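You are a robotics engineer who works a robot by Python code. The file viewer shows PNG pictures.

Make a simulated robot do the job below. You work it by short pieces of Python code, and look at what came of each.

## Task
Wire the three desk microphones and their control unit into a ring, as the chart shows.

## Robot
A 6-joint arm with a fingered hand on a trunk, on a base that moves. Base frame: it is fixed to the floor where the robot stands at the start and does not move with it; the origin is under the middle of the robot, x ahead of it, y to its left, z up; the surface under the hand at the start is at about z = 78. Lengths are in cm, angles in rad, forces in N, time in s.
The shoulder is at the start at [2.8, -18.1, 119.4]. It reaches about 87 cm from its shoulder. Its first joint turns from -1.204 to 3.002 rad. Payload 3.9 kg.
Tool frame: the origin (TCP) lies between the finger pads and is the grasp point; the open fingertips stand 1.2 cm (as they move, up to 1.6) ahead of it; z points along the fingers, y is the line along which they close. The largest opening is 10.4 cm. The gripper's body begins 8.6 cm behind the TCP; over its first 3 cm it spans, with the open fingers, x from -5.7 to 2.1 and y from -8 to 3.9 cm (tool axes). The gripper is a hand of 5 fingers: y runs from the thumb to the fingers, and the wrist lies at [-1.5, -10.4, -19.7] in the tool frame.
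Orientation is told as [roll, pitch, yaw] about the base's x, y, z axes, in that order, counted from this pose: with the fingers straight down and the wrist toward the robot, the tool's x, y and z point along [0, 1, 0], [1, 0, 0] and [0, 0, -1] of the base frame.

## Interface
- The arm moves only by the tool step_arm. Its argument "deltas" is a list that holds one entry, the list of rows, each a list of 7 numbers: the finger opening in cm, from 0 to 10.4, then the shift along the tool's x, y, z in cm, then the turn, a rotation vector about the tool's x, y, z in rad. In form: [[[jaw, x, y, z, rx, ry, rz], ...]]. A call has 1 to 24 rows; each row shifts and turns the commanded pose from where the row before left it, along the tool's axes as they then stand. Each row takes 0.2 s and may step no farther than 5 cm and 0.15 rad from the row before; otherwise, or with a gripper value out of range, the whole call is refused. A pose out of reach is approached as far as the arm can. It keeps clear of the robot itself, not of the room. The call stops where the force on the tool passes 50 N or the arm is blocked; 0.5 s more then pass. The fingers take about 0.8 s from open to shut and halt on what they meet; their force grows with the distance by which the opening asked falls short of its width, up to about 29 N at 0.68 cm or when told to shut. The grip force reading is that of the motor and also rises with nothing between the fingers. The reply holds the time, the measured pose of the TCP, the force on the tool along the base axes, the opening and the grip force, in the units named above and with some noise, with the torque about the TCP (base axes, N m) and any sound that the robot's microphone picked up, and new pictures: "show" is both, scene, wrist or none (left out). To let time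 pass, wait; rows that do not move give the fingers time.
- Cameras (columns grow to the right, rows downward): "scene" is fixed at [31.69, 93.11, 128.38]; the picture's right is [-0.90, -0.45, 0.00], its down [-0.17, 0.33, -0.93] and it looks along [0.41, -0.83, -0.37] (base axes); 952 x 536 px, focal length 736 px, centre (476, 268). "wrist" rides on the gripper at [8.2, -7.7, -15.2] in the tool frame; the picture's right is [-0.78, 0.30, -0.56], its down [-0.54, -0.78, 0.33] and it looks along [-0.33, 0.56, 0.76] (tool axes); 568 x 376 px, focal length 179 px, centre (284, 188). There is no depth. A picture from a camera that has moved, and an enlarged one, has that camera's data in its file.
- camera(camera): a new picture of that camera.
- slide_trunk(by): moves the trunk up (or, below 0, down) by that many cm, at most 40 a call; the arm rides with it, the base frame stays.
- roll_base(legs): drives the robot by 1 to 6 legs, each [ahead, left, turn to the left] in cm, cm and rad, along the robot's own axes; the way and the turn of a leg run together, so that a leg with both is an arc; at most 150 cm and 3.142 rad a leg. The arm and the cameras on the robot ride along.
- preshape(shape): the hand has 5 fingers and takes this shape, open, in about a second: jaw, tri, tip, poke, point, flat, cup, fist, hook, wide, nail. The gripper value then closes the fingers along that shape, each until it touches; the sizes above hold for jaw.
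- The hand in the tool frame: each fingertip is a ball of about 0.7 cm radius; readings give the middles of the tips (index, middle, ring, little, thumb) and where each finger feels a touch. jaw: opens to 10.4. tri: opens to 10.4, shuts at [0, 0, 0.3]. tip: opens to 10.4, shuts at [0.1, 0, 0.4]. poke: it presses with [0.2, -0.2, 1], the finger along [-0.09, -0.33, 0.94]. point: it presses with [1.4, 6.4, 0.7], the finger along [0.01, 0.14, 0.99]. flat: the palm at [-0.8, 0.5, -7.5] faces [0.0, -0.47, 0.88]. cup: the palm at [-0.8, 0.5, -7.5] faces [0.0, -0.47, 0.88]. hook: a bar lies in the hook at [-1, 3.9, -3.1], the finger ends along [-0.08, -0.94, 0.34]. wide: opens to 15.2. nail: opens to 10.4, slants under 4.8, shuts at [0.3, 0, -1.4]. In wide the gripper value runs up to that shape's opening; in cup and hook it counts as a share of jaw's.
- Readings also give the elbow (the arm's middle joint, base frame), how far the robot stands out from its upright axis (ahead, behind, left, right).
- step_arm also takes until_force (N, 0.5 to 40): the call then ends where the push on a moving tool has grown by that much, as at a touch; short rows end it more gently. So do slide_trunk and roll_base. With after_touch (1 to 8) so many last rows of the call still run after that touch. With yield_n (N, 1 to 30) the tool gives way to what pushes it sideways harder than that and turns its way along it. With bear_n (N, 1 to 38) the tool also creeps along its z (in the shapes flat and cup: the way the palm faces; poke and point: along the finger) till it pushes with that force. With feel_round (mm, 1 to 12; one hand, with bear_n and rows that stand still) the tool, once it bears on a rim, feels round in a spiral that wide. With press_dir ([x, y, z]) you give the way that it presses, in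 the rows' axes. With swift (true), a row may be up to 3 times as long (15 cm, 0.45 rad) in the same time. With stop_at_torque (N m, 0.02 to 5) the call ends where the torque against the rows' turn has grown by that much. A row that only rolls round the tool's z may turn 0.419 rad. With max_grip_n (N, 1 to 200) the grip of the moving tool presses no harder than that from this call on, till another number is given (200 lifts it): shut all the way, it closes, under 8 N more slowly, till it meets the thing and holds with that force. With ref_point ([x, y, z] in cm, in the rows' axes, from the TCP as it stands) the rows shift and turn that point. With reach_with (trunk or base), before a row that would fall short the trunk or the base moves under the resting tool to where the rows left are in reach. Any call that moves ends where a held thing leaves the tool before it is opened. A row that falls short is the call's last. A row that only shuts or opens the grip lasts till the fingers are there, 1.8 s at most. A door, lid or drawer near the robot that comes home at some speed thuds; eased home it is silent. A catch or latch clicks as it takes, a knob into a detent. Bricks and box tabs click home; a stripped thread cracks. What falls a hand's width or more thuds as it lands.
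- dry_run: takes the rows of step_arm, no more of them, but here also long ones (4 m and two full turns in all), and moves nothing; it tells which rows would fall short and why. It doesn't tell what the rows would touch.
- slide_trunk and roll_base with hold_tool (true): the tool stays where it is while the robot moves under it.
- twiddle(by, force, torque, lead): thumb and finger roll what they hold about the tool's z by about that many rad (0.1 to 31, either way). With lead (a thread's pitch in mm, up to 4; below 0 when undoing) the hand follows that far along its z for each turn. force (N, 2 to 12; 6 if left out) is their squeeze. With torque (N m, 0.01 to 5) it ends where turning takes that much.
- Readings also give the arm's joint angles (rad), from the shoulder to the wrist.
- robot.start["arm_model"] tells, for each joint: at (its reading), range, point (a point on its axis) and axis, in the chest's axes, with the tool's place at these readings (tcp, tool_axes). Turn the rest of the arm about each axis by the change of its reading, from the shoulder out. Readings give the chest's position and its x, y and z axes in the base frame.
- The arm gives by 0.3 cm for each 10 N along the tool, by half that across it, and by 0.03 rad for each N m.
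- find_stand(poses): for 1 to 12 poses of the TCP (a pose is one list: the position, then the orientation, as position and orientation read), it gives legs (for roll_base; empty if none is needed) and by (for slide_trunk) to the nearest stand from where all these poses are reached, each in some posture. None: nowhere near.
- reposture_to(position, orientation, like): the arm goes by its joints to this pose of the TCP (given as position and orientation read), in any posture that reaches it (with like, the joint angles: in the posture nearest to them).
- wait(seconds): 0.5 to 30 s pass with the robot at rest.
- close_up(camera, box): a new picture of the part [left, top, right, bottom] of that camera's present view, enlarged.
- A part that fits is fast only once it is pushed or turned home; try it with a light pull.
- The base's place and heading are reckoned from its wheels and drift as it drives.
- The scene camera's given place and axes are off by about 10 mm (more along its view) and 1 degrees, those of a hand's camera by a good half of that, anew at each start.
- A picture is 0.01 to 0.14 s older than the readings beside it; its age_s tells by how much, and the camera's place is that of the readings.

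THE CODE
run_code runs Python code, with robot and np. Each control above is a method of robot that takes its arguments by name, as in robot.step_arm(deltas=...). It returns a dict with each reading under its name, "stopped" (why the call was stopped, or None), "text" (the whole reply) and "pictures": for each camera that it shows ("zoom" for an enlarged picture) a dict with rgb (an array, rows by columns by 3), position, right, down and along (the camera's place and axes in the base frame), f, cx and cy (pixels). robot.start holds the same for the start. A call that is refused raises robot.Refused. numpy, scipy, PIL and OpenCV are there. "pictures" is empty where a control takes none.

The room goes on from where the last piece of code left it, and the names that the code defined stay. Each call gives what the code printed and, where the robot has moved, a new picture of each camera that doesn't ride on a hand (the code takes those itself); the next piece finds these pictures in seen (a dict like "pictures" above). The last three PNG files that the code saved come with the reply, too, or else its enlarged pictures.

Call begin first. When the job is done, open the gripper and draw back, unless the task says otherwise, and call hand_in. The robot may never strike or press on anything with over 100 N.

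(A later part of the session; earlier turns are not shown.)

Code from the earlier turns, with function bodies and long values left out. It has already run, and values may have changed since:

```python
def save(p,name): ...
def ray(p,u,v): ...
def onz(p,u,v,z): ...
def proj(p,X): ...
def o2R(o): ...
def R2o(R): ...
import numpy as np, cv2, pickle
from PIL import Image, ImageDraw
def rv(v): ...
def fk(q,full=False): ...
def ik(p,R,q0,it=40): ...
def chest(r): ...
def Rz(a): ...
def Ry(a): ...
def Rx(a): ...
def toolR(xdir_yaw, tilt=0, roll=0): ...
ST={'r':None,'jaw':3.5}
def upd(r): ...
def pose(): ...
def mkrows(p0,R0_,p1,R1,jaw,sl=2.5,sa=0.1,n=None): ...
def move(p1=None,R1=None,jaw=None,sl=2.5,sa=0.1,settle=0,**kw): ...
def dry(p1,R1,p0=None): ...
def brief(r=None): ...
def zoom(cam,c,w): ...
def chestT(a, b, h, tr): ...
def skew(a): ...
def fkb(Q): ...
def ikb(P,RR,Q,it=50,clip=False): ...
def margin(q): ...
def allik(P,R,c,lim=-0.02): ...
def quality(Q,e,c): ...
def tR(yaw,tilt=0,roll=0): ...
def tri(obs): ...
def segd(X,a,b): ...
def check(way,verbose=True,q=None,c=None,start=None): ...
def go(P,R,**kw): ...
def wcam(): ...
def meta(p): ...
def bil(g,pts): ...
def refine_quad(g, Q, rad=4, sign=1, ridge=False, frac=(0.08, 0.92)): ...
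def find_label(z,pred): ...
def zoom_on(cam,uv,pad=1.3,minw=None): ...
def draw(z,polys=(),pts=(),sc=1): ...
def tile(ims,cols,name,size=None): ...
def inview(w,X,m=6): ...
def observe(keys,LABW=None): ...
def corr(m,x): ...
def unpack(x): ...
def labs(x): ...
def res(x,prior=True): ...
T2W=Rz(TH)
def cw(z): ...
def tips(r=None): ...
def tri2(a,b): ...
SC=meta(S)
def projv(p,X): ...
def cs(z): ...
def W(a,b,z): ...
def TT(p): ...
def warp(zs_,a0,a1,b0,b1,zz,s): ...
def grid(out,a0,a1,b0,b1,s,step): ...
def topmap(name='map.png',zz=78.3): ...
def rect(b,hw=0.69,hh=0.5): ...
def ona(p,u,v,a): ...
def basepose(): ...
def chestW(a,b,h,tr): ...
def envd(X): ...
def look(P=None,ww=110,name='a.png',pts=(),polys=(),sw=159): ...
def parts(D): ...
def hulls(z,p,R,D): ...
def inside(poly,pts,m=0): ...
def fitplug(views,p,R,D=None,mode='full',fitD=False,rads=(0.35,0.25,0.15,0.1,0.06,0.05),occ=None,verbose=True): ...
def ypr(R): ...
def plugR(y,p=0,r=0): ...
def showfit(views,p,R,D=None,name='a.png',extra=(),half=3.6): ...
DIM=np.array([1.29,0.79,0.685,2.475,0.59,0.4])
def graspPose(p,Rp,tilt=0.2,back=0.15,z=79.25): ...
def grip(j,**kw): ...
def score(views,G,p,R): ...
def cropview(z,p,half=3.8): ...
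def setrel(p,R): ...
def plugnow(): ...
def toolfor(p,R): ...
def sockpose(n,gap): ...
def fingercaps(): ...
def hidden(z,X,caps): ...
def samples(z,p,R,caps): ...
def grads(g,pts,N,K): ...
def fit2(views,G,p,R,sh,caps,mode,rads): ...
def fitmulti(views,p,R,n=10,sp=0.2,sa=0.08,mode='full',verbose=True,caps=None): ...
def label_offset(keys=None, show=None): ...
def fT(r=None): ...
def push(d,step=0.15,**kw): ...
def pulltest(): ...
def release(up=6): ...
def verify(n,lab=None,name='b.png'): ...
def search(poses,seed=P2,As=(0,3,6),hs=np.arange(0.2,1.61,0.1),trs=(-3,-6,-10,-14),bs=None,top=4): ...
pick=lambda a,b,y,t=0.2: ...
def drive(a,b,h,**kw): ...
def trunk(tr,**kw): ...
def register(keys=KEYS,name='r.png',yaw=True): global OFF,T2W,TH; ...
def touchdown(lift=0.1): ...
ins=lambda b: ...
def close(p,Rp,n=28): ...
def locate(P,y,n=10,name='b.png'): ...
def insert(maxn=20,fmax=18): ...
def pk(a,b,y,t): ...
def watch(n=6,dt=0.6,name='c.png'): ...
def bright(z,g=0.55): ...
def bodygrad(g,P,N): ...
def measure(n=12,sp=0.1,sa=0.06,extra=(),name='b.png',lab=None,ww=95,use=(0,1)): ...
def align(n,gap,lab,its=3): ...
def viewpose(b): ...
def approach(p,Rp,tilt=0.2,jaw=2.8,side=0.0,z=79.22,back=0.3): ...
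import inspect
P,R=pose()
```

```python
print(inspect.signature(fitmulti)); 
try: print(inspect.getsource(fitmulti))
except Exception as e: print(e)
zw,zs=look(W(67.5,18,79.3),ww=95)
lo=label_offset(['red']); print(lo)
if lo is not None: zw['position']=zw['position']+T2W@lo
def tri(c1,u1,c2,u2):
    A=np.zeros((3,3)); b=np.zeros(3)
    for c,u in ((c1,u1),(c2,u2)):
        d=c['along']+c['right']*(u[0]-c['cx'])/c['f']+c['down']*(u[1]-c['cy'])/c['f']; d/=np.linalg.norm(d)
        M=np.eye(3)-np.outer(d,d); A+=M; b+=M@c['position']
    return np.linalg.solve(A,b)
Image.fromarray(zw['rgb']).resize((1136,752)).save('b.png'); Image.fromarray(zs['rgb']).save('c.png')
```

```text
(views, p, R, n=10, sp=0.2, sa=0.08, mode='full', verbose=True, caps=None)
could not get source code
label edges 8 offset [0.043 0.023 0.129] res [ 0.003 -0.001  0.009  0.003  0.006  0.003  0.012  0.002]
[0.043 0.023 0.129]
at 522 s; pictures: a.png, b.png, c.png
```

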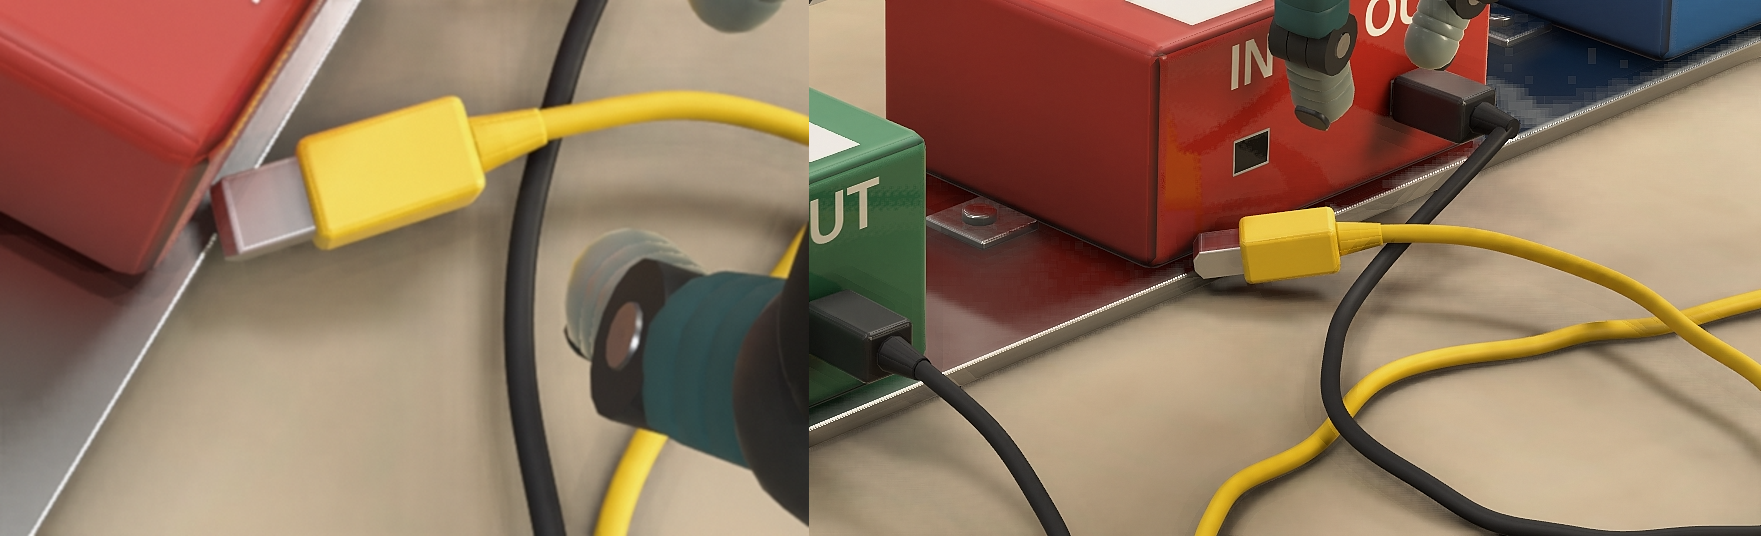

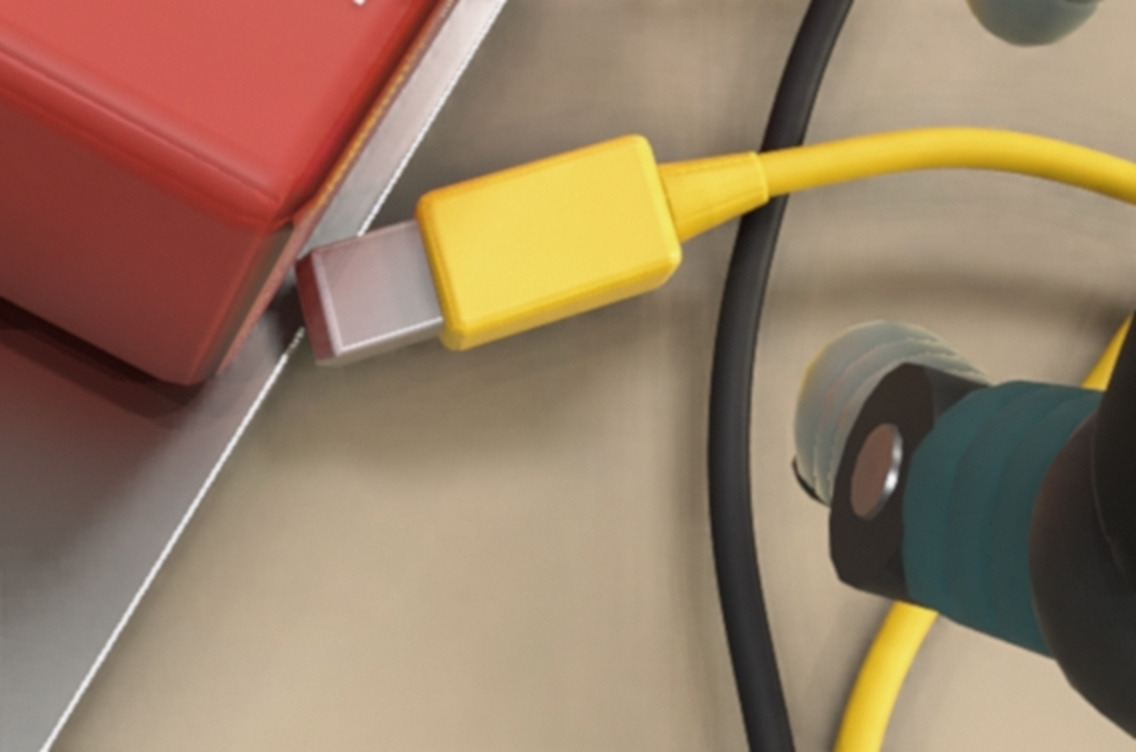

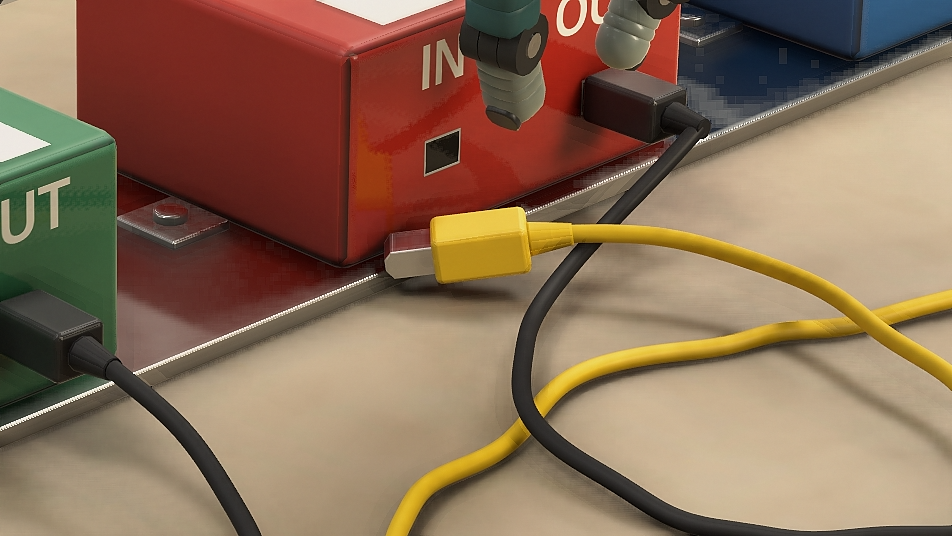

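```python
pt=tri(zw,(312/2,315/2),zs,(388,257)); pb=tri(zw,(760/2,177/2),zs,(572,234))
print(TT(pt),TT(pb),DIM)
d=pt-pb; d/=np.linalg.norm(d); y=np.cross([0,0,1],d); y/=np.linalg.norm(y); R0=np.c_[d,y,np.cross(d,y)]
p0=pt-d*DIM[3]; print(ypr(R0))
p,R=fitmulti([zw,zs],p0,R0,16,0.12,0.1); showfit([shifted(zw,ST['sh']),zs],p,R,name='b.png'); pY,RY=p,R
# black cable crossing
print('cross', TT(tri(zw,(770/2,180/2),zs,(590,243))))
```

```text
[70.16  18.594 78.934] [66.613 15.112 79.733] [1.29  0.79  0.685 2.55  0.59  0.4  ]
[0.776 0.16  0.   ]
  score 169/269 [68.367 16.839 79.349] [ 0.763  0.164 -0.03 ] shift [-0.131  0.049]
  score 169/262 [68.376 16.816 79.34 ] [ 0.719  0.182 -0.043] shift [ 0.086 -0.012]
cross [66.358 14.829 79.407]
at 522 s; pictures: b.png
```

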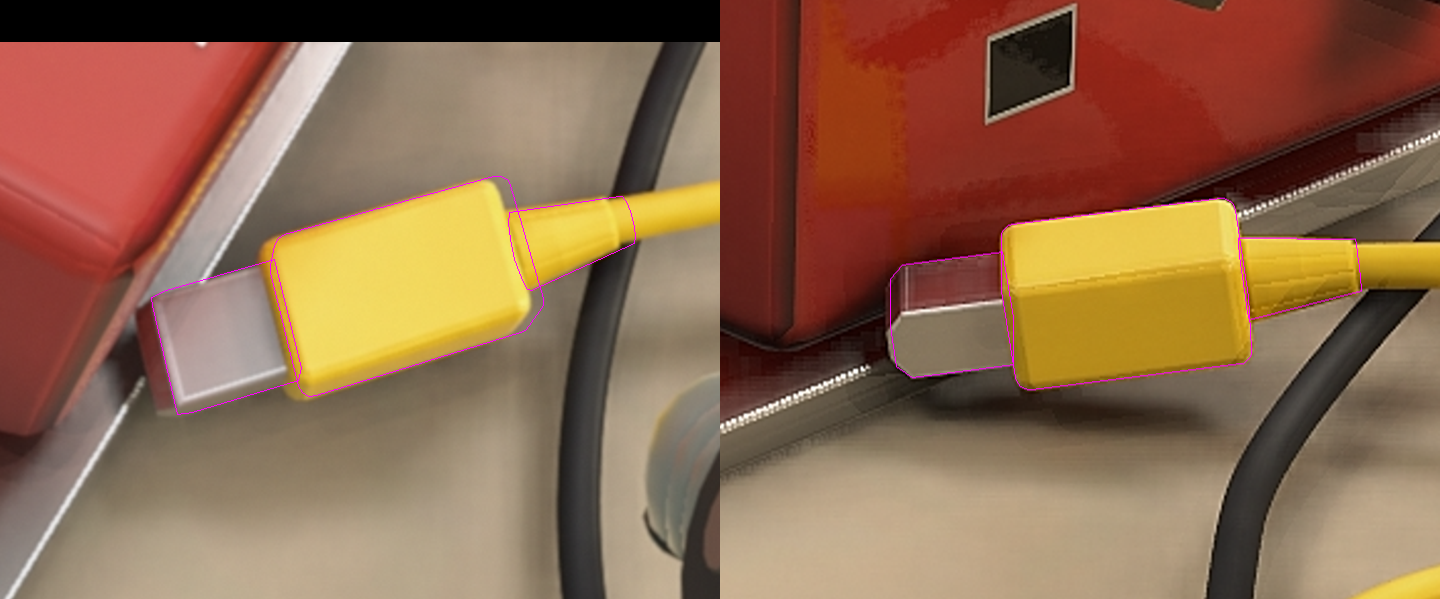

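```python
topmap()
w=cw(wcam()); Image.fromarray(w['rgb']).resize((1420,940),Image.LANCZOS).save('b.png')
zs2=cs(zoom('scene',proj(cs(SC),W(60,14,79)),260)); Image.fromarray(zs2['rgb']).save('c.png')
```

```text
at 522 s; pictures: map.png, b.png, c.png
```

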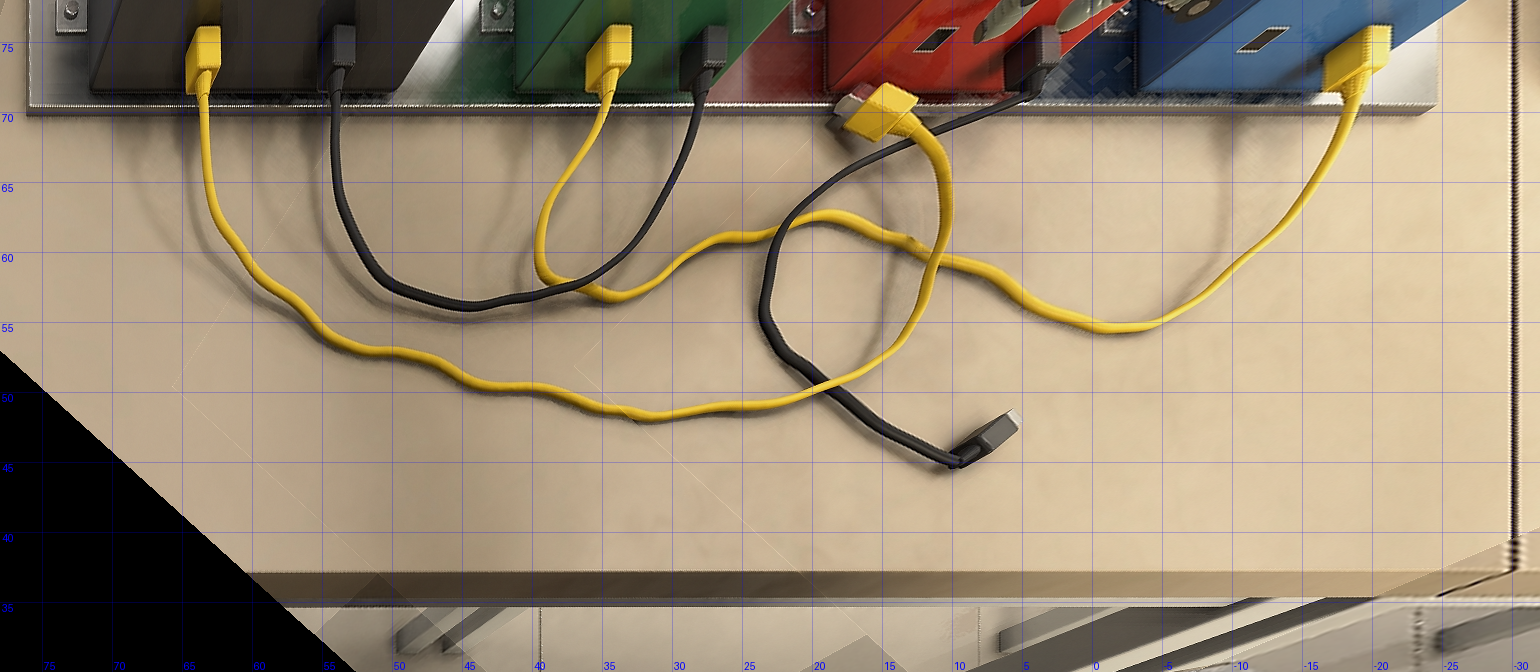

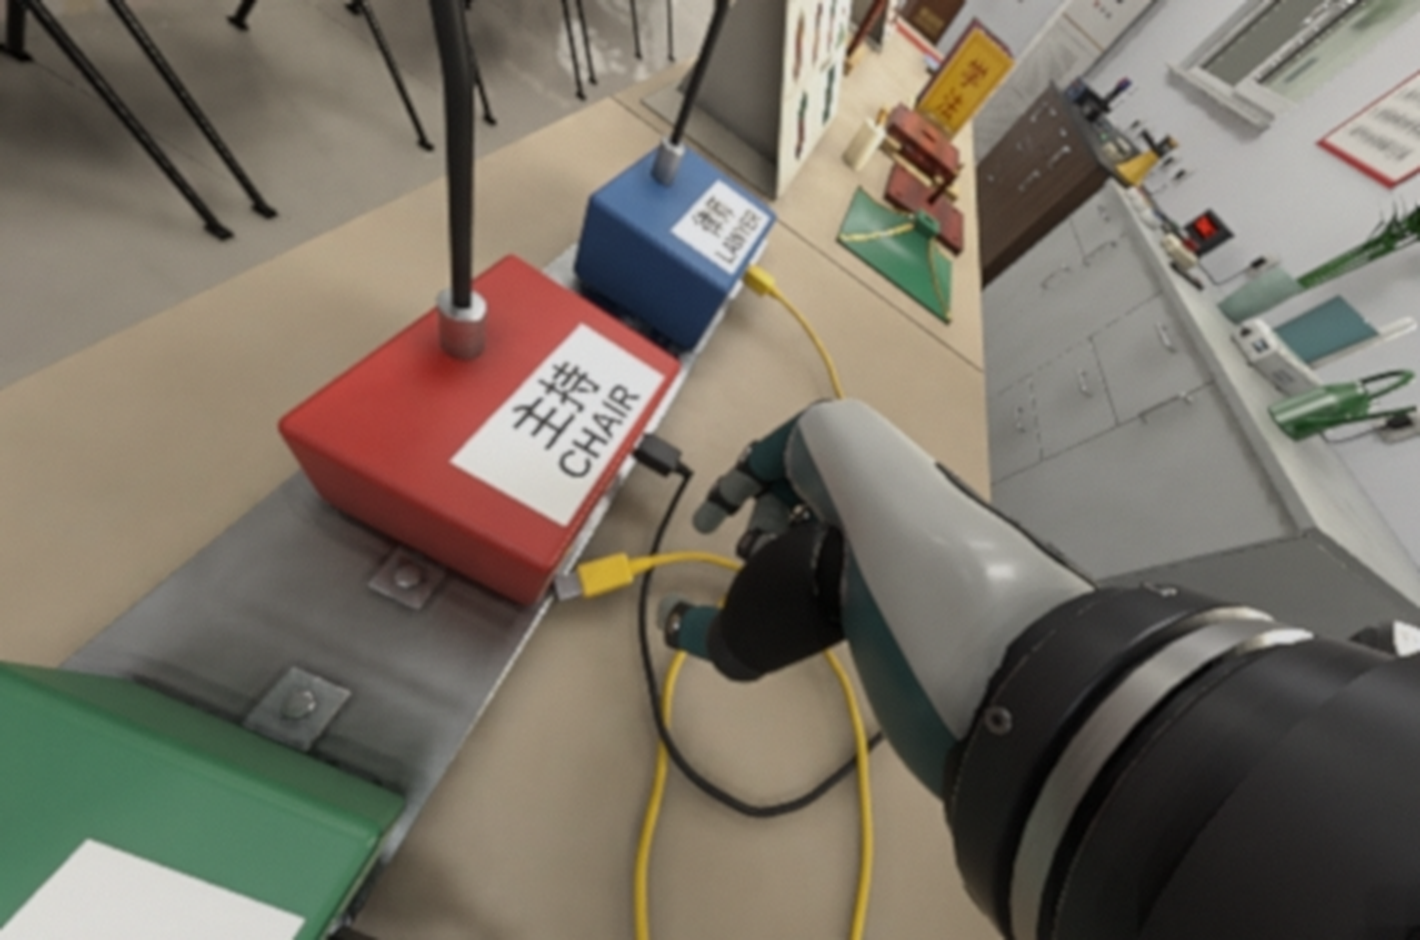

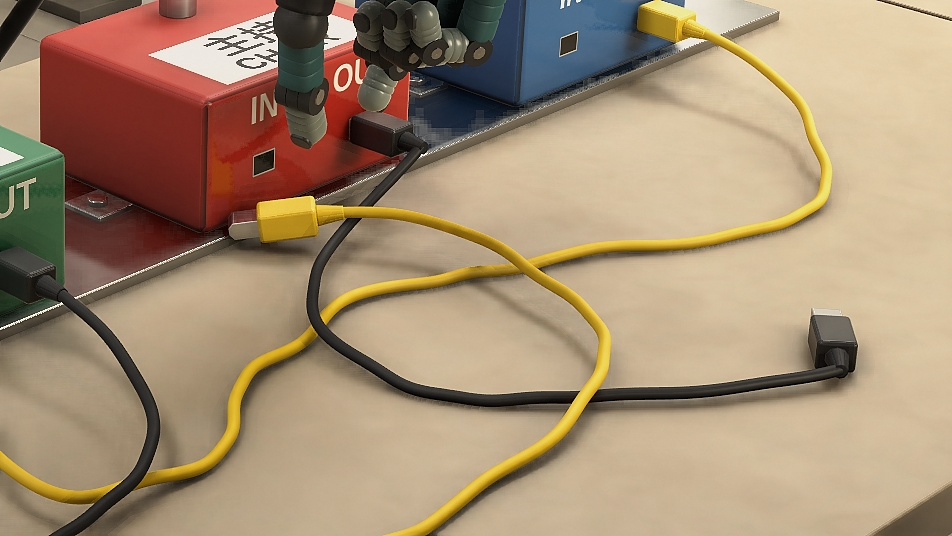

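```python
def ray(c,u):
    d=c['along']+c['right']*(u[0]-c['cx'])/c['f']+c['down']*(u[1]-c['cy'])/c['f']; return d/np.linalg.norm(d)
sc_curve=np.array([(572,234),(620,234),(660,237),(700,245),(740,257),(780,272),(820,290),(860,313),(900,343),(950,378)],float)
tt=np.linspace(0,len(sc_curve)-1,400); scc=np.c_[np.interp(tt,range(len(sc_curve)),sc_curve[:,0]),np.interp(tt,range(len(sc_curve)),sc_curve[:,1])]
for u in [(770,176),(850,158),(930,148),(1000,150),(1070,162),(1130,183)]:
    u=(u[0]/2,u[1]/2); best=None
    for v in scc:
        X=tri(zw,u,zs,v); e=np.linalg.norm(np.array(proj(zw,X))-u)
        if best is None or e<best[0]: best=(e,X,v)
    print(u,TT(best[1]),round(best[0],2),best[2].round())
print(basepose())
```

```text
(385.0, 88.0) [66.505 15.032 79.739] 0.05 [577. 234.]
(425.0, 79.0) [65.744 14.36  79.785] 0.05 [615. 234.]
(465.0, 74.0) [64.906 13.74  79.798] 0.1 [654. 237.]
(500.0, 75.0) [64.073 13.266 79.743] 0.06 [689. 243.]
(535.0, 81.0) [63.147 12.87  79.64 ] 0.05 [725. 253.]
(565.0, 91.5) [62.286 12.665 79.57 ] 0.03 [755. 263.]
(np.float64(1.7067042548843128), np.float64(13.903610956095195), np.float64(1.0220586532897957), -5.899999999999999)
at 522 s; pictures: none, as the robot has not moved
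```

```python
Rg=tR(0.4,0.2); Pg=W(64.07,13.27,79.72)-Rg@np.array([0.08,-0.05,0.35]); print(TT(Pg))
print(check([(Pg+[0,0,4],Rg),(Pg,Rg)]))
for (a,b,y) in [(48,15,-0.4),(48,14,-0.2),(49,14,0),(50,14,-0.3),(52,13,-0.3),(52,12,0.2)]:
    print(a,b,y,check([(Pg+[0,0,4],Rg),(W(a,b,83),tR(y,0.2)),(W(a,b,79.2),tR(y,0.2))]))
```

```text
[63.953 13.166 80.047]
quality -1.00 margin -1.26 {'table': -19.3, 'units': -2.8, 'mic': 4.5} [-0.26  1.62  1.81 -2.15  1.61 -0.52]
False
quality -1.00 margin -1.26 {'table': -19.3, 'units': -2.8, 'mic': 4.5} [-0.77  2.25  1.93 -1.26  1.19  0.42]
48 15 -0.4 False
quality -1.00 margin -1.26 {'table': -19.3, 'units': -2.8, 'mic': 4.5} [-0.75  2.25  2.01 -1.42  1.2   0.39]
48 14 -0.2 False
quality -1.00 margin -1.26 {'table': -19.3, 'units': -2.8, 'mic': 4.5} [-0.74  2.26  2.06 -1.55  1.2   0.33]
49 14 0 False
quality -1.00 margin -1.26 {'table': -19.3, 'units': -2.8, 'mic': 4.5} [-0.73  2.19  1.92 -1.37  1.24  0.35]
50 14 -0.3 False
quality -1.00 margin -1.26 {'table': -19.3, 'units': -2.8, 'mic': 4.5} [ 0.02  1.14  1.91 -2.16  2.27  0.07]
52 13 -0.3 False
quality -1.00 margin -1.26 {'table': -19.3, 'units': -2.8, 'mic': 4.5} [-0.26  1.46  2.12 -2.14  1.92 -0.12]
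52 12 0.2 False
at 522 s; pictures: none, as the robot has not moved
```

```python
print(ST['r']['joint angles'], [ (j['range']) for j in robot.start['arm_model']['joints']] if isinstance(robot.start['arm_model'],dict) and 'joints' in robot.start['arm_model'] else robot.start['arm_model'])
for y in (0,0.1,0.2,0.3,0.4):
  for t in (0.2,0.3):
    Rg=tR(y,t); Pg=W(64.07,13.27,79.72)-Rg@np.array([0.08,-0.05,0.35])
    print(y,t,check([(Pg+[0,0,4],Rg),(Pg,Rg)]))
Rg=tR(0.3,0.2); print(dry(Pg,Rg))
```

```text
[-0.606, 2.19, 0.0, 1.545, -1.449, 1.389, -0.339] {'at': [-0.14835, 2.22948, 0.0, 2.25339, 1.25367, -0.57509, 1.1664], 'range': [[-1.15192, 2.96706], [-0.40143, 2.56563], [0.0, 0.0], [0.03491, 2.51327], [-2.86234, 2.86234], [-2.00713, 2.00713], [-3.00197, 3.00197]], 'point': [[3.89, -10.75, 0.14], [3.89, -17.72, 0.16], [4.78, -25.55, 6.2], [9.82, -43.83, 19.85], [18.78, -40.84, 16.16], [37.72, -33.0, 9.62], [41.32, -33.03, 5.46]], 'axis': [[-0.0002, -1.0, 0.0034], [-0.9891, 0.0007, 0.147], [0.0, 0.0, 0.0], [0.1164, 0.6148, 0.7801], [0.7108, 0.497, -0.4978], [0.6954, -0.3902, 0.6034], [0.6539, -0.0045, -0.7565]], 'slides': [False, False, False, False, False, False, False], 'tcp': [49.47, -31.62, -9.37], 'tool_axes': [[0.0003, 1.0, -0.0058], [0.9978, 0.0001, 0.0669], [0.0669, -0.0058, -0.9977]]}
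quality -1.57 margin -1.57 {'table': -19.6, 'units': -4.4, 'mic': 2.3} [-2.72  2.13 -1.38  0.34  2.09 -0.87]
0 0.2 False
quality -1.00 margin -2.74 {'table': -18.2, 'units': -0.4, 'mic': 9.5} [-0.53 -3.14  2.48  2.48 -0.2  -2.97]
0 0.3 False
quality -1.00 margin -1.26 {'table': -19.5, 'units': -3.4, 'mic': 2.3} [-0.63  2.04  1.65 -1.66  1.32 -0.23]
0.1 0.2 False
quality -1.00 margin -2.74 {'table': -18.2, 'units': -0.4, 'mic': 9.5} [-0.43 -3.14  2.47 -3.12 -0.15  2.53]
0.1 0.3 False
quality -1.00 margin -1.26 {'table': -19.4, 'units': -2.8, 'mic': 2.8} [-0.59  1.99  1.7  -1.76  1.33 -0.27]
0.2 0.2 False
quality -1.00 margin -2.64 {'table': -18.3, 'units': -0.4, 'mic': 9.5} [-0.48 -2.93  2.61  2.65 -0.05  3.08]
0.2 0.3 False
quality -1.72 margin -1.72 {'table': -19.3, 'units': -2.8, 'mic': 3.6} [-2.88  2.03 -1.5   0.45  1.9  -0.99]
0.3 0.2 False
quality -1.00 margin -0.57 {'table': -18.3, 'units': -0.4, 'mic': 9.4} [-0.35  3.14  2.57  3.04 -0.01  2.46]
0.3 0.3 False
quality -1.00 margin -1.26 {'table': -19.3, 'units': -2.8, 'mic': 4.5} [-0.26  1.62  1.81 -2.15  1.61 -0.52]
0.4 0.2 False
quality -1.00 margin -0.58 {'table': -18.3, 'units': -0.5, 'mic': 9.4} [-0.33  3.14  2.54 -2.84 -0.03  1.97]
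0.4 0.3 False
would fall short: row 3, 4, 5, 6, 7, 8, 9, 10, 11, 12, 13, 14, 15, 16, 17, 18, 19, 20, 21 (row 3: the arm can't take that pose from this posture; short by 0.2 cm and 0.122 rad; another posture of the arm reaches the last pose; with reach_with the robot looks for a place from which the rows are in reach)
fingertips at the last pose, as now bent (base frame): [[72.8, -5.5, 91.3], [70.7, -4.3, 86.0], [70.7, -2.8, 85.1], [70.9, -1.6, 84.5], [68.3, -4.9, 90.9]]
at 522 s; pictures: scene
```

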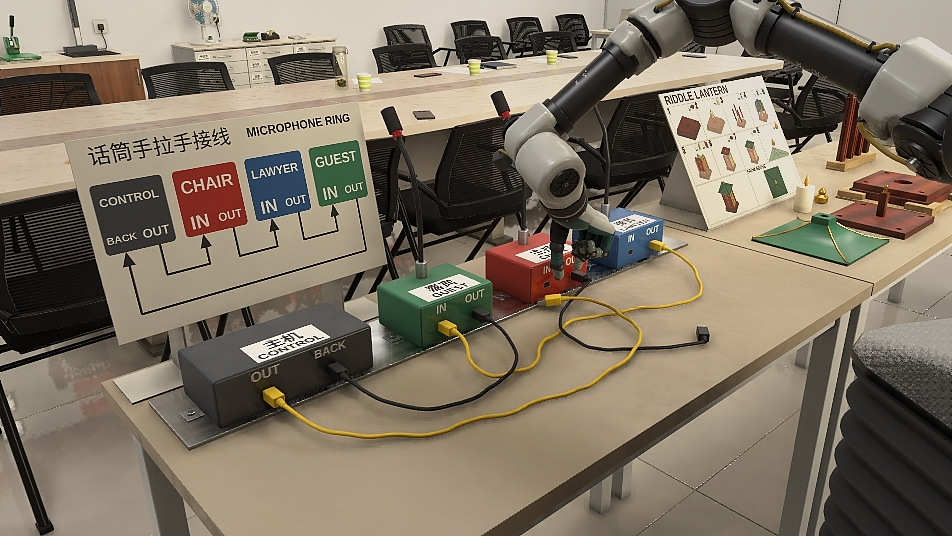

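```python
import types,dis
mine=set('f P R d y R0 p0 pt pb p w tt u v X e best a b t ok sn lo zw zs ray tri zs2 scc Rg Pg pY RY'.split())
def gl(co):
    s={i.argval for i in dis.get_instructions(co) if i.opname=='LOAD_GLOBAL'}
    for c in co.co_consts:
        if isinstance(c,types.CodeType): s|=gl(c)
    return s
for n_,o_ in list(globals().items()):
    if isinstance(o_,types.FunctionType) and o_.__globals__ is globals():
        s_=gl(o_.__code__)&mine
        if s_: print(n_,s_)
print(R0)
```

```text
onz {'ray'}
o2R {'R0'}
R2o {'R0'}
tri2 {'zs', 'zw', 'tri'}
ona {'ray'}
[[ 0.909 -0.39   0.146]
 [ 0.385  0.921  0.062]
 [-0.159  0.     0.987]]
at 522 s; pictures: none, as the robot has not moved
```

```python
R0=np.array([[0,1,0],[1,0,0],[0,0,-1.]])
dis.dis(onz); dis.dis(o2R)
P,R=pose(); print(TT(P)); print(np.round(R,3)); print(np.round(tR(0,0.2),3)); print(ST['r']['orientation'],R2o(R))
print(proj(cw(wcam()),W(68.37,16.83,79.35))*np.array(2.5))
```

```text
8           RESUME                   0

  9           LOAD_GLOBAL              1 (ray + NULL)
              LOAD_FAST_LOAD_FAST      1 (p, u)
              LOAD_FAST                2 (v)
              CALL                     3
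              UNPACK_SEQUENCE          2
              STORE_FAST_STORE_FAST   69 (o, d)
              LOAD_FAST_LOAD_FAST     69 (o, d)
              LOAD_FAST_LOAD_FAST     52 (z, o)
              LOAD_CONST               1 (2)
              BINARY_SUBSCR
              BINARY_OP               10 (-)
              BINARY_OP                5 (*)
              LOAD_FAST                5 (d)
              LOAD_CONST               1 (2)
              BINARY_SUBSCR
              BINARY_OP               11 (/)
              BINARY_OP                0 (+)
              RETURN_VALUE
  3           RESUME                   0
              LOAD_GLOBAL              0 (Rot)
              LOAD_ATTR                2 (from_euler)
              PUSH_NULL
              LOAD_CONST               1 ('xyz')
              LOAD_FAST                0 (o)
              CALL                     2
              LOAD_ATTR                5 (as_matrix + NULL|self)
              CALL                     0
              LOAD_GLOBAL              6 (R0)
              BINARY_OP                4 (@)
              RETURN_VALUE
[65.809 16.561 85.54 ]
[[ 0.937 -0.312  0.155]
 [-0.302 -0.95  -0.085]
 [ 0.174  0.033 -0.984]]
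[[ 0.912 -0.366  0.185]
 [-0.359 -0.93  -0.073]
 [ 0.199  0.    -0.98 ]]
[0.175, -0.033, -1.888] [ 0.175 -0.033 -1.888]
[604.207 574.979]
at 522 s; pictures: none, as the robot has not moved
```

```python
def ray(c,u,v):
    d=c['along']+c['right']*(u-c['cx'])/c['f']+c['down']*(v-c['cy'])/c['f']; return c['position'],d/np.linalg.norm(d)
print(TT(onz(zs,480,250,79.35)))
Rg=tR(0.4,0.2); Pg=W(64.07,13.27,79.72)-Rg@np.array([0.08,-0.05,0.35]); print(TT(Pg))
print(check([(Pg+[0,0,4],Rg),(Pg,Rg)]))
for (a_,b_,y_) in [(48,15,-0.4),(48,14,-0.2),(49,14,0),(50,14,-0.3),(52,13,-0.3),(52,12,0.2)]:
    print(a_,b_,y_,check([(Pg+[0,0,4],Rg),(W(a_,b_,83),tR(y_,0.2)),(W(a_,b_,79.2),tR(y_,0.2))]))
print(dry(Pg,Rg))
```

```text
[68.156 17.093 79.35 ]
[63.953 13.166 80.047]
quality -1.00 margin 0.40 {'table': 4.8, 'units': 4.0, 'mic': 11.8} [-0.38  1.75  1.8  -2.05  1.49 -0.45]
False
quality -1.00 margin 0.31 {'table': 3.9, 'units': 5.2, 'mic': 11.8} [-0.77  2.25  1.93 -1.26  1.19  0.42]
48 15 -0.4 False
quality -1.00 margin 0.28 {'table': 3.9, 'units': 5.2, 'mic': 11.8} [-0.75  2.25  2.01 -1.42  1.2   0.39]
48 14 -0.2 False
quality -1.00 margin -0.33 {'table': 3.9, 'units': 5.2, 'mic': 11.8} [-0.02  1.1   2.12 -2.31  2.31 -0.1 ]
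49 14 0 False
quality -1.00 margin 0.31 {'table': 3.9, 'units': 5.2, 'mic': 11.8} [-0.73  2.19  1.92 -1.37  1.24  0.35]
50 14 -0.3 False
quality -1.00 margin -0.28 {'table': 3.9, 'units': 5.2, 'mic': 11.8} [ 0.02  1.14  1.91 -2.16  2.27  0.07]
52 13 -0.3 False
quality -1.00 margin -0.01 {'table': 3.9, 'units': 5.2, 'mic': 11.8} [-0.26  1.46  2.12 -2.14  1.92 -0.12]
52 12 0.2 False
every row is in reach
fingertips at the last pose, as now bent (base frame): [[65.0, -13.3, 79.8], [63.0, -10.8, 84.6], [61.3, -10.5, 85.2], [60.0, -10.5, 85.6], [64.8, -8.8, 79.9]]
at 522 s; pictures: scene
```

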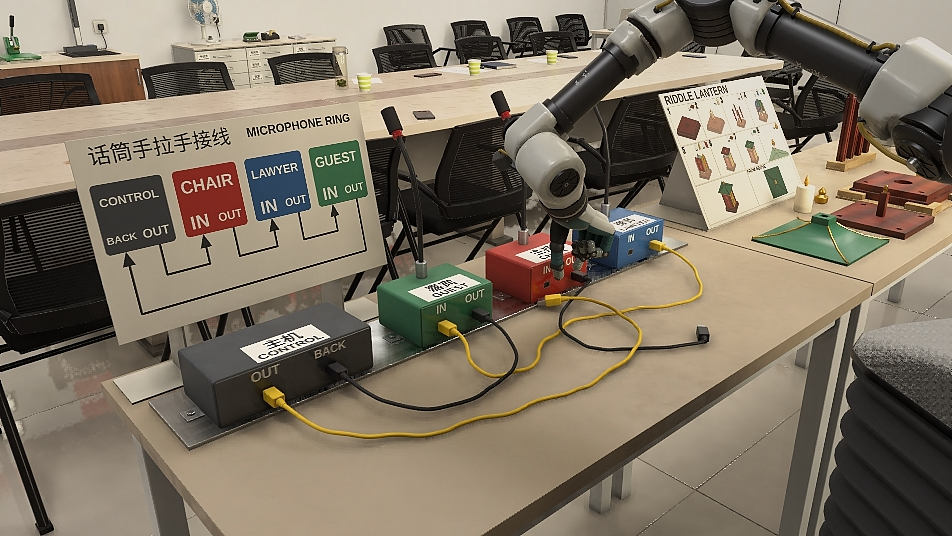

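```python
for y_ in (0.0,0.1,0.2,0.3):
    Rg=tR(y_,0.2); Pg=W(63.6,13.06,79.69)-Rg@np.array([0.08,-0.05,0.35])
    print(y_,check([(Pg+[0,0,3],Rg),(Pg,Rg)]), check([(Pg+[0,0,3],Rg),(Pg,Rg),(Pg+[0,0,2.5],Rg),(W(48,14.5,82.5),tR(-0.35,0.2)),(W(48,14.5,79.2),tR(-0.35,0.2)),(W(52,13,79.2),tR(-0.1,0.2))]))
```

```text
quality 0.47 margin 0.47 {'table': 4.7, 'units': 5.8, 'mic': 10.3} [-0.66  2.06  1.62 -1.58  1.32 -0.18]
quality 0.33 margin 0.33 {'table': 3.9, 'units': 5.8, 'mic': 10.3} [-0.68  2.12  1.95 -1.55  1.3   0.24]
0.0 True True
quality 0.43 margin 0.49 {'table': 4.7, 'units': 5.5, 'mic': 11.2} [-0.62  2.02  1.67 -1.68  1.33 -0.21]
quality 0.33 margin 0.33 {'table': 3.9, 'units': 5.5, 'mic': 11.2} [-0.68  2.12  1.95 -1.55  1.3   0.24]
0.1 True True
quality 0.26 margin 0.45 {'table': 4.7, 'units': 5.2, 'mic': 12.1} [-0.57  1.97  1.72 -1.78  1.36 -0.26]
quality 0.26 margin 0.33 {'table': 3.9, 'units': 5.2, 'mic': 12.1} [-0.68  2.12  1.95 -1.55  1.3   0.24]
0.2 True True
quality -1.00 margin 0.22 {'table': 4.7, 'units': 4.8, 'mic': 11.7} [-0.13  1.47  1.8  -2.23  1.79 -0.54]
quality -1.00 margin 0.22 {'table': 3.9, 'units': 4.8, 'mic': 11.7} [-0.68  2.12  1.95 -1.55  1.3   0.24]
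0.3 False False
at 522 s; pictures: none, as the robot has not moved
```

```python
Rg=tR(0.15,0.2); Pg=W(63.6,13.06,79.69)-Rg@np.array([0.08,-0.05,0.35])
go(Pg+[0,0,3],Rg,jaw=2.2); r=move(Pg,Rg,sl=0.4,until_force=3,settle=2); print(r['stopped'],TT(pose()[0]),TT(Pg),fT(),r['fingertips'][0],r['fingertips'][4]); look(Pg+Rg[:,0]*1.0)
```

```text
None [63.451 12.914 80.04 ] [63.461 12.988 80.017] [-0.274  0.15   0.06 ] [-0.02, 1.95, 0.35] [-0.02, -1.92, 0.31]
at 525 s; pictures: scene, a.png
```

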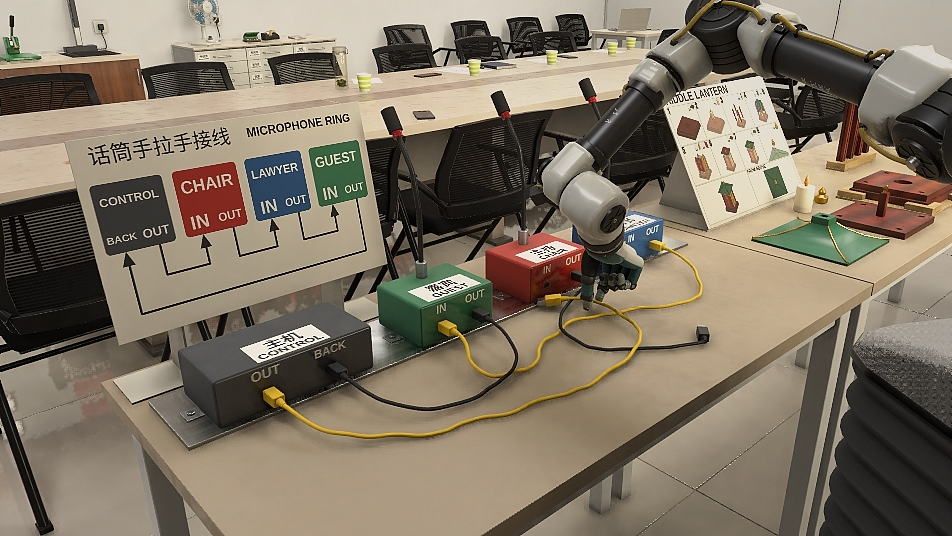

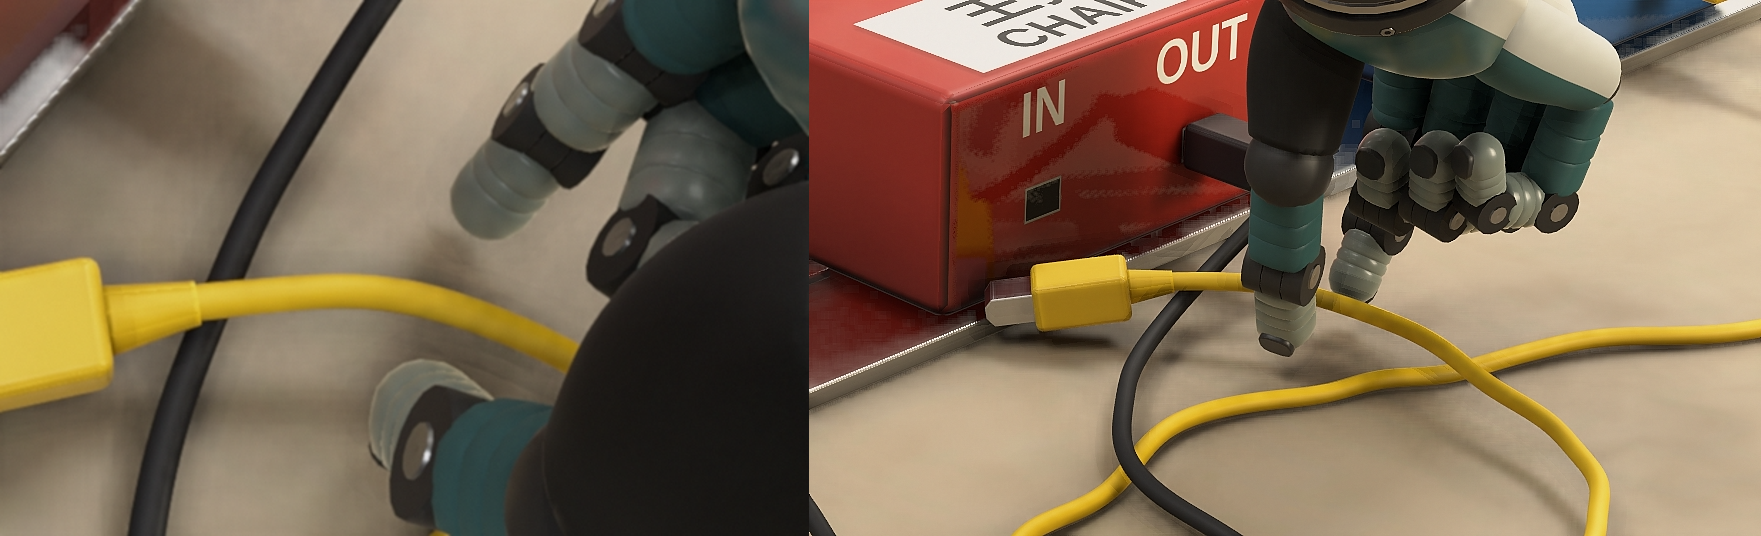

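```python
grip(1.0); r=grip(0,max_grip_n=8); print(r['gripper_width'],r['gripper_force'],r['fingertips'][0],r['fingertips'][4],r.get('touch'))
P,R=pose(); r=move(P+T2W@np.array([-2.0,0,2.0]),R,sl=0.5,until_force=4,settle=2); print(r['stopped'],fT(),r['gripper_width']); look(pose()[0]+R[:,0]*2.0,ww=130)
```

```text
0.02 8.2 [0.08, 0.46, 0.38] [0.01, -0.87, 0.45] None
None [ 0.063 -0.05   0.16 ] 0.02
at 529 s; pictures: scene, a.png
```

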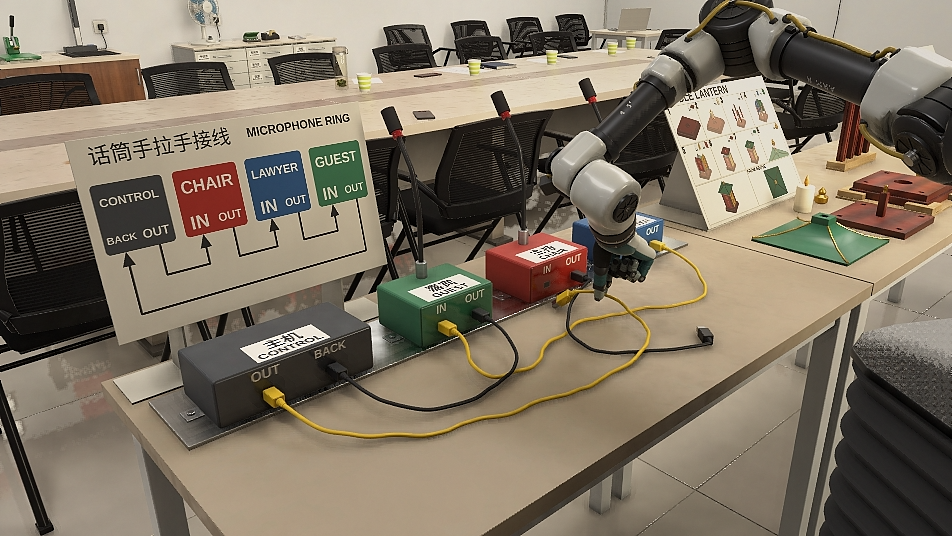

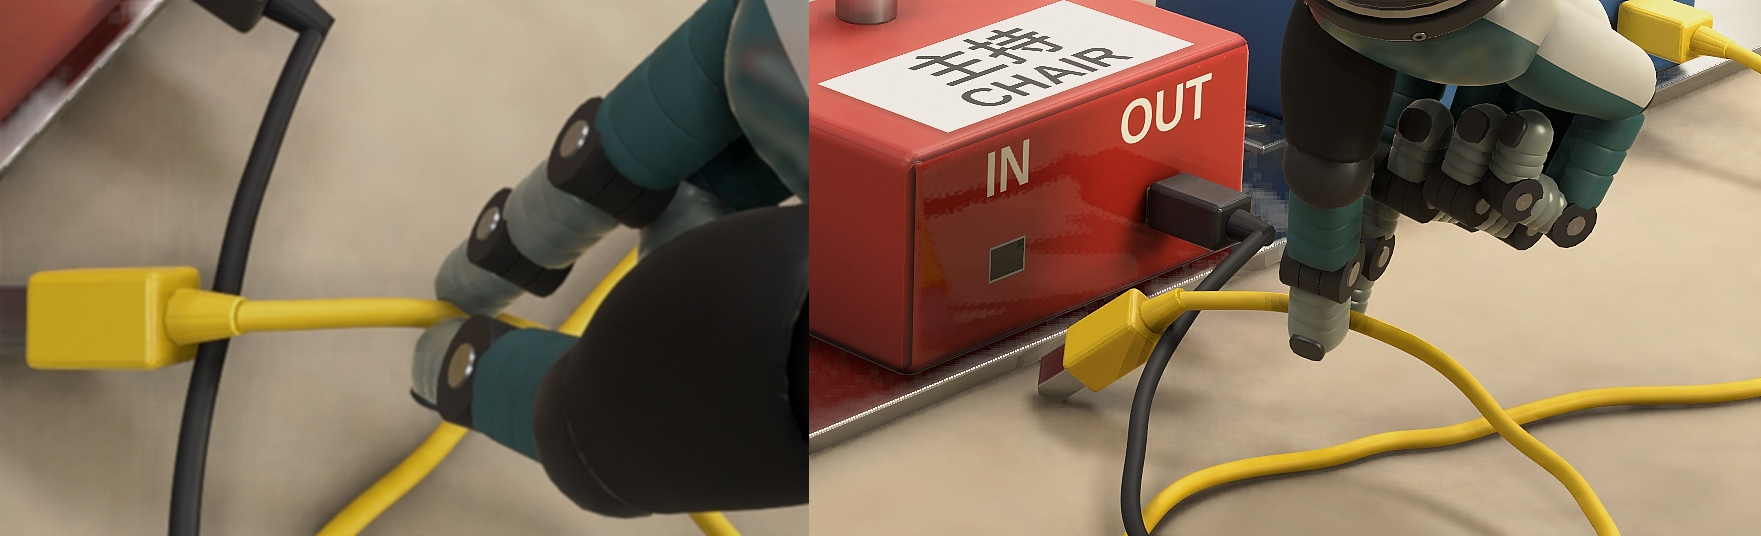

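```python
P,R=pose(); r=move(P+T2W@np.array([-1.5,0,3.0]),R,sl=0.6,until_force=4,settle=2); print(r['stopped'],fT(),r['gripper_width'],TT(pose()[0])); look(pose()[0]+R[:,0]*2.0+[0,0,-2],ww=130)
```

```text
None [-0.272 -0.182  0.02 ] 0.02 [59.753 12.973 84.82 ]
at 531 s; pictures: scene, a.png
```

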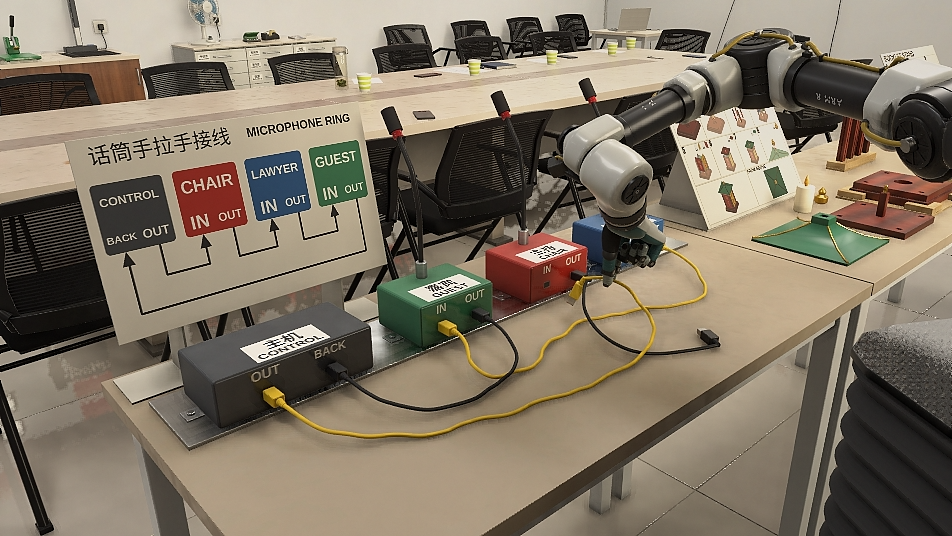

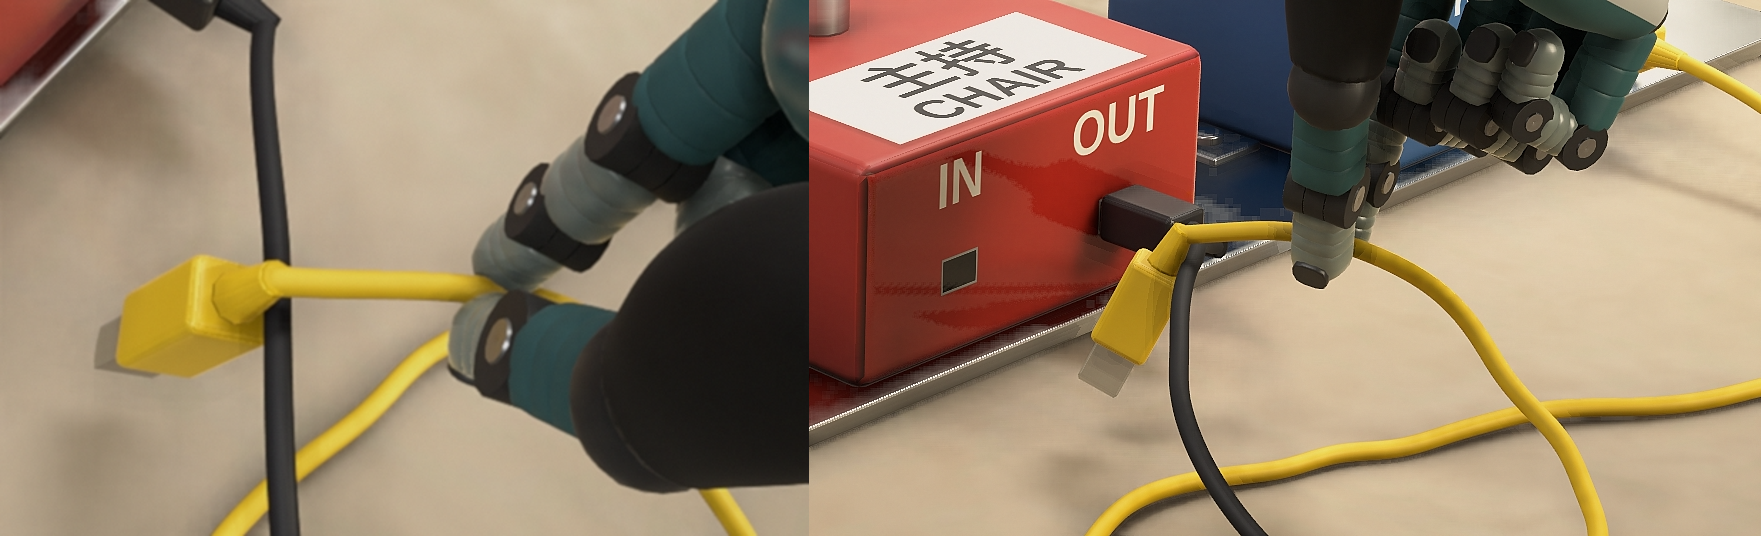

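```python
P,R=pose(); go(P+T2W@np.array([0,0,3.0]),tR(0.05,0.2),sl=0.6,settle=2); print(fT(),TT(pose()[0])); look(pose()[0]+R[:,0]*2.0+[0,0,-3],ww=130,name='b.png')
go(W(54,13.5,87.5),tR(-0.15,0.2),sl=0.8,sa=0.04,settle=2); P,R=pose(); print(fT(),TT(P)); look(P+R[:,0]*2.0+[0,0,-3],ww=130,sw=200)
```

```text
quality -1.00 margin 0.11 {'table': 11.0, 'units': 10.8, 'mic': 15.3} [-0.1   1.69  1.86 -1.88  1.9  -0.24]
Traceback (most recent call last):
  File "code109", line 1, in <module>
    P,R=pose(); go(P+T2W@np.array([0,0,3.0]),tR(0.05,0.2),sl=0.6,settle=2); print(fT(),TT(pose()[0])); look(pose()[0]+R[:,0]*2.0+[0,0,-3],ww=130,name='b.png')
                ~~^^^^^^^^^^^^^^^^^^^^^^^^^^^^^^^^^^^^^^^^^^^^^^^^^^^^^^^^
RuntimeError: path check failed
at 531 s; pictures: none, as the robot has not moved
```

```python
P,R=pose(); print(ST['r']['joint angles'],ST['r']['orientation'],ypr(R@tR(0,0.2).T@plugR(0)))
for y_ in (0.05,-0.05,-0.15,-0.3):
  for t_ in (0.2,0.1):
    print(y_,t_,check([(P+[0,0,0.5],tR(y_,t_)),(P+[0,0,3.0],tR(y_,t_)),(W(54,13.5,87.5),tR(-0.3,t_)),(W(49,14,82),tR(-0.35,0.2))]))
print(dry(P+[0,0,3.0],tR(-0.1,0.2)))
```

```text
[-0.168, 1.674, 0.0, 1.899, -1.946, 1.826, -0.269] [0.198, -0.001, -1.801] [ 0.145  0.002 -0.001]
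quality -1.00 margin 0.11 {'table': 6.7, 'units': 10.2, 'mic': 14.6} [-0.61  2.13  1.97 -1.36  1.36  0.39]
0.05 0.2 False
quality 0.15 margin 0.15 {'table': 6.7, 'units': 10.0, 'mic': 13.1} [-0.61  2.13  1.97 -1.36  1.36  0.39]
0.05 0.1 True
quality 0.22 margin 0.22 {'table': 6.7, 'units': 10.4, 'mic': 13.7} [-0.61  2.13  1.97 -1.36  1.36  0.39]
-0.05 0.2 True
quality 0.23 margin 0.23 {'table': 6.7, 'units': 10.2, 'mic': 12.1} [-0.61  2.13  1.97 -1.36  1.36  0.39]
-0.05 0.1 True
quality 0.26 margin 0.28 {'table': 6.7, 'units': 10.2, 'mic': 12.8} [-0.61  2.13  1.97 -1.36  1.36  0.39]
-0.15 0.2 True
quality 0.25 margin 0.25 {'table': 6.7, 'units': 9.8, 'mic': 11.2} [-0.61  2.13  1.97 -1.36  1.36  0.39]
-0.15 0.1 True
quality 0.28 margin 0.30 {'table': 6.7, 'units': 9.7, 'mic': 11.6} [-0.61  2.13  1.97 -1.36  1.36  0.39]
-0.3 0.2 True
quality 0.25 margin 0.25 {'table': 6.7, 'units': 9.4, 'mic': 9.9} [-0.61  2.13  1.97 -1.36  1.36  0.39]
-0.3 0.1 True
every row is in reach
fingertips at the last pose, as now bent (base frame): [[61.3, -10.5, 87.6], [59.3, -8.6, 93.5], [57.8, -7.7, 93.9], [56.7, -7.1, 94.1], [61.7, -9.2, 87.6]]
at 531 s; pictures: scene
```

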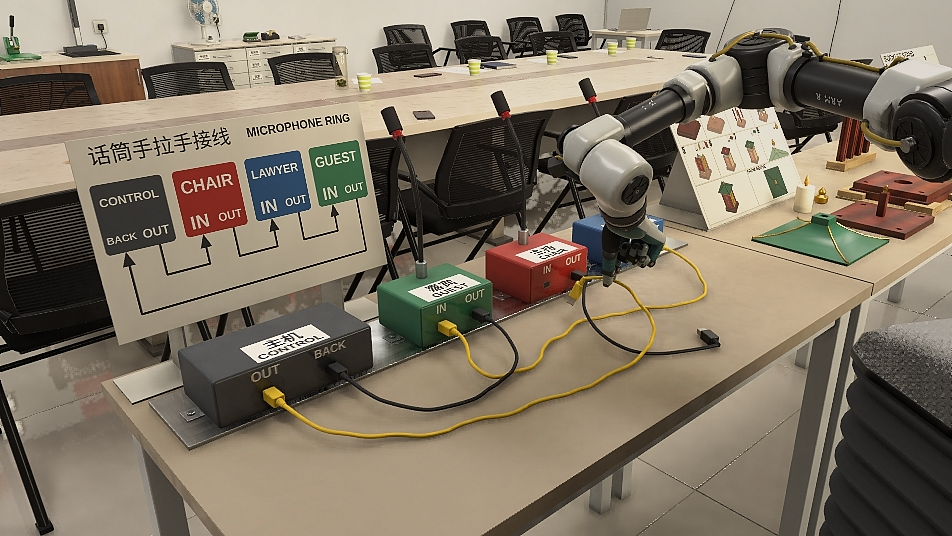

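```python
P,R=pose(); go(P+[0,0,0.5],tR(-0.15,0.2),sa=0.04); go(P+[0,0,3.0],tR(-0.15,0.2),sl=0.6,settle=2); P,R=pose(); print(fT(),TT(P)); look(P+R[:,0]*2.0+[0,0,-3],ww=130,sw=200)
```

```text
[ 0.136  0.118 -0.05 ] [59.721 12.971 87.58 ]
at 535 s; pictures: scene, a.png
```

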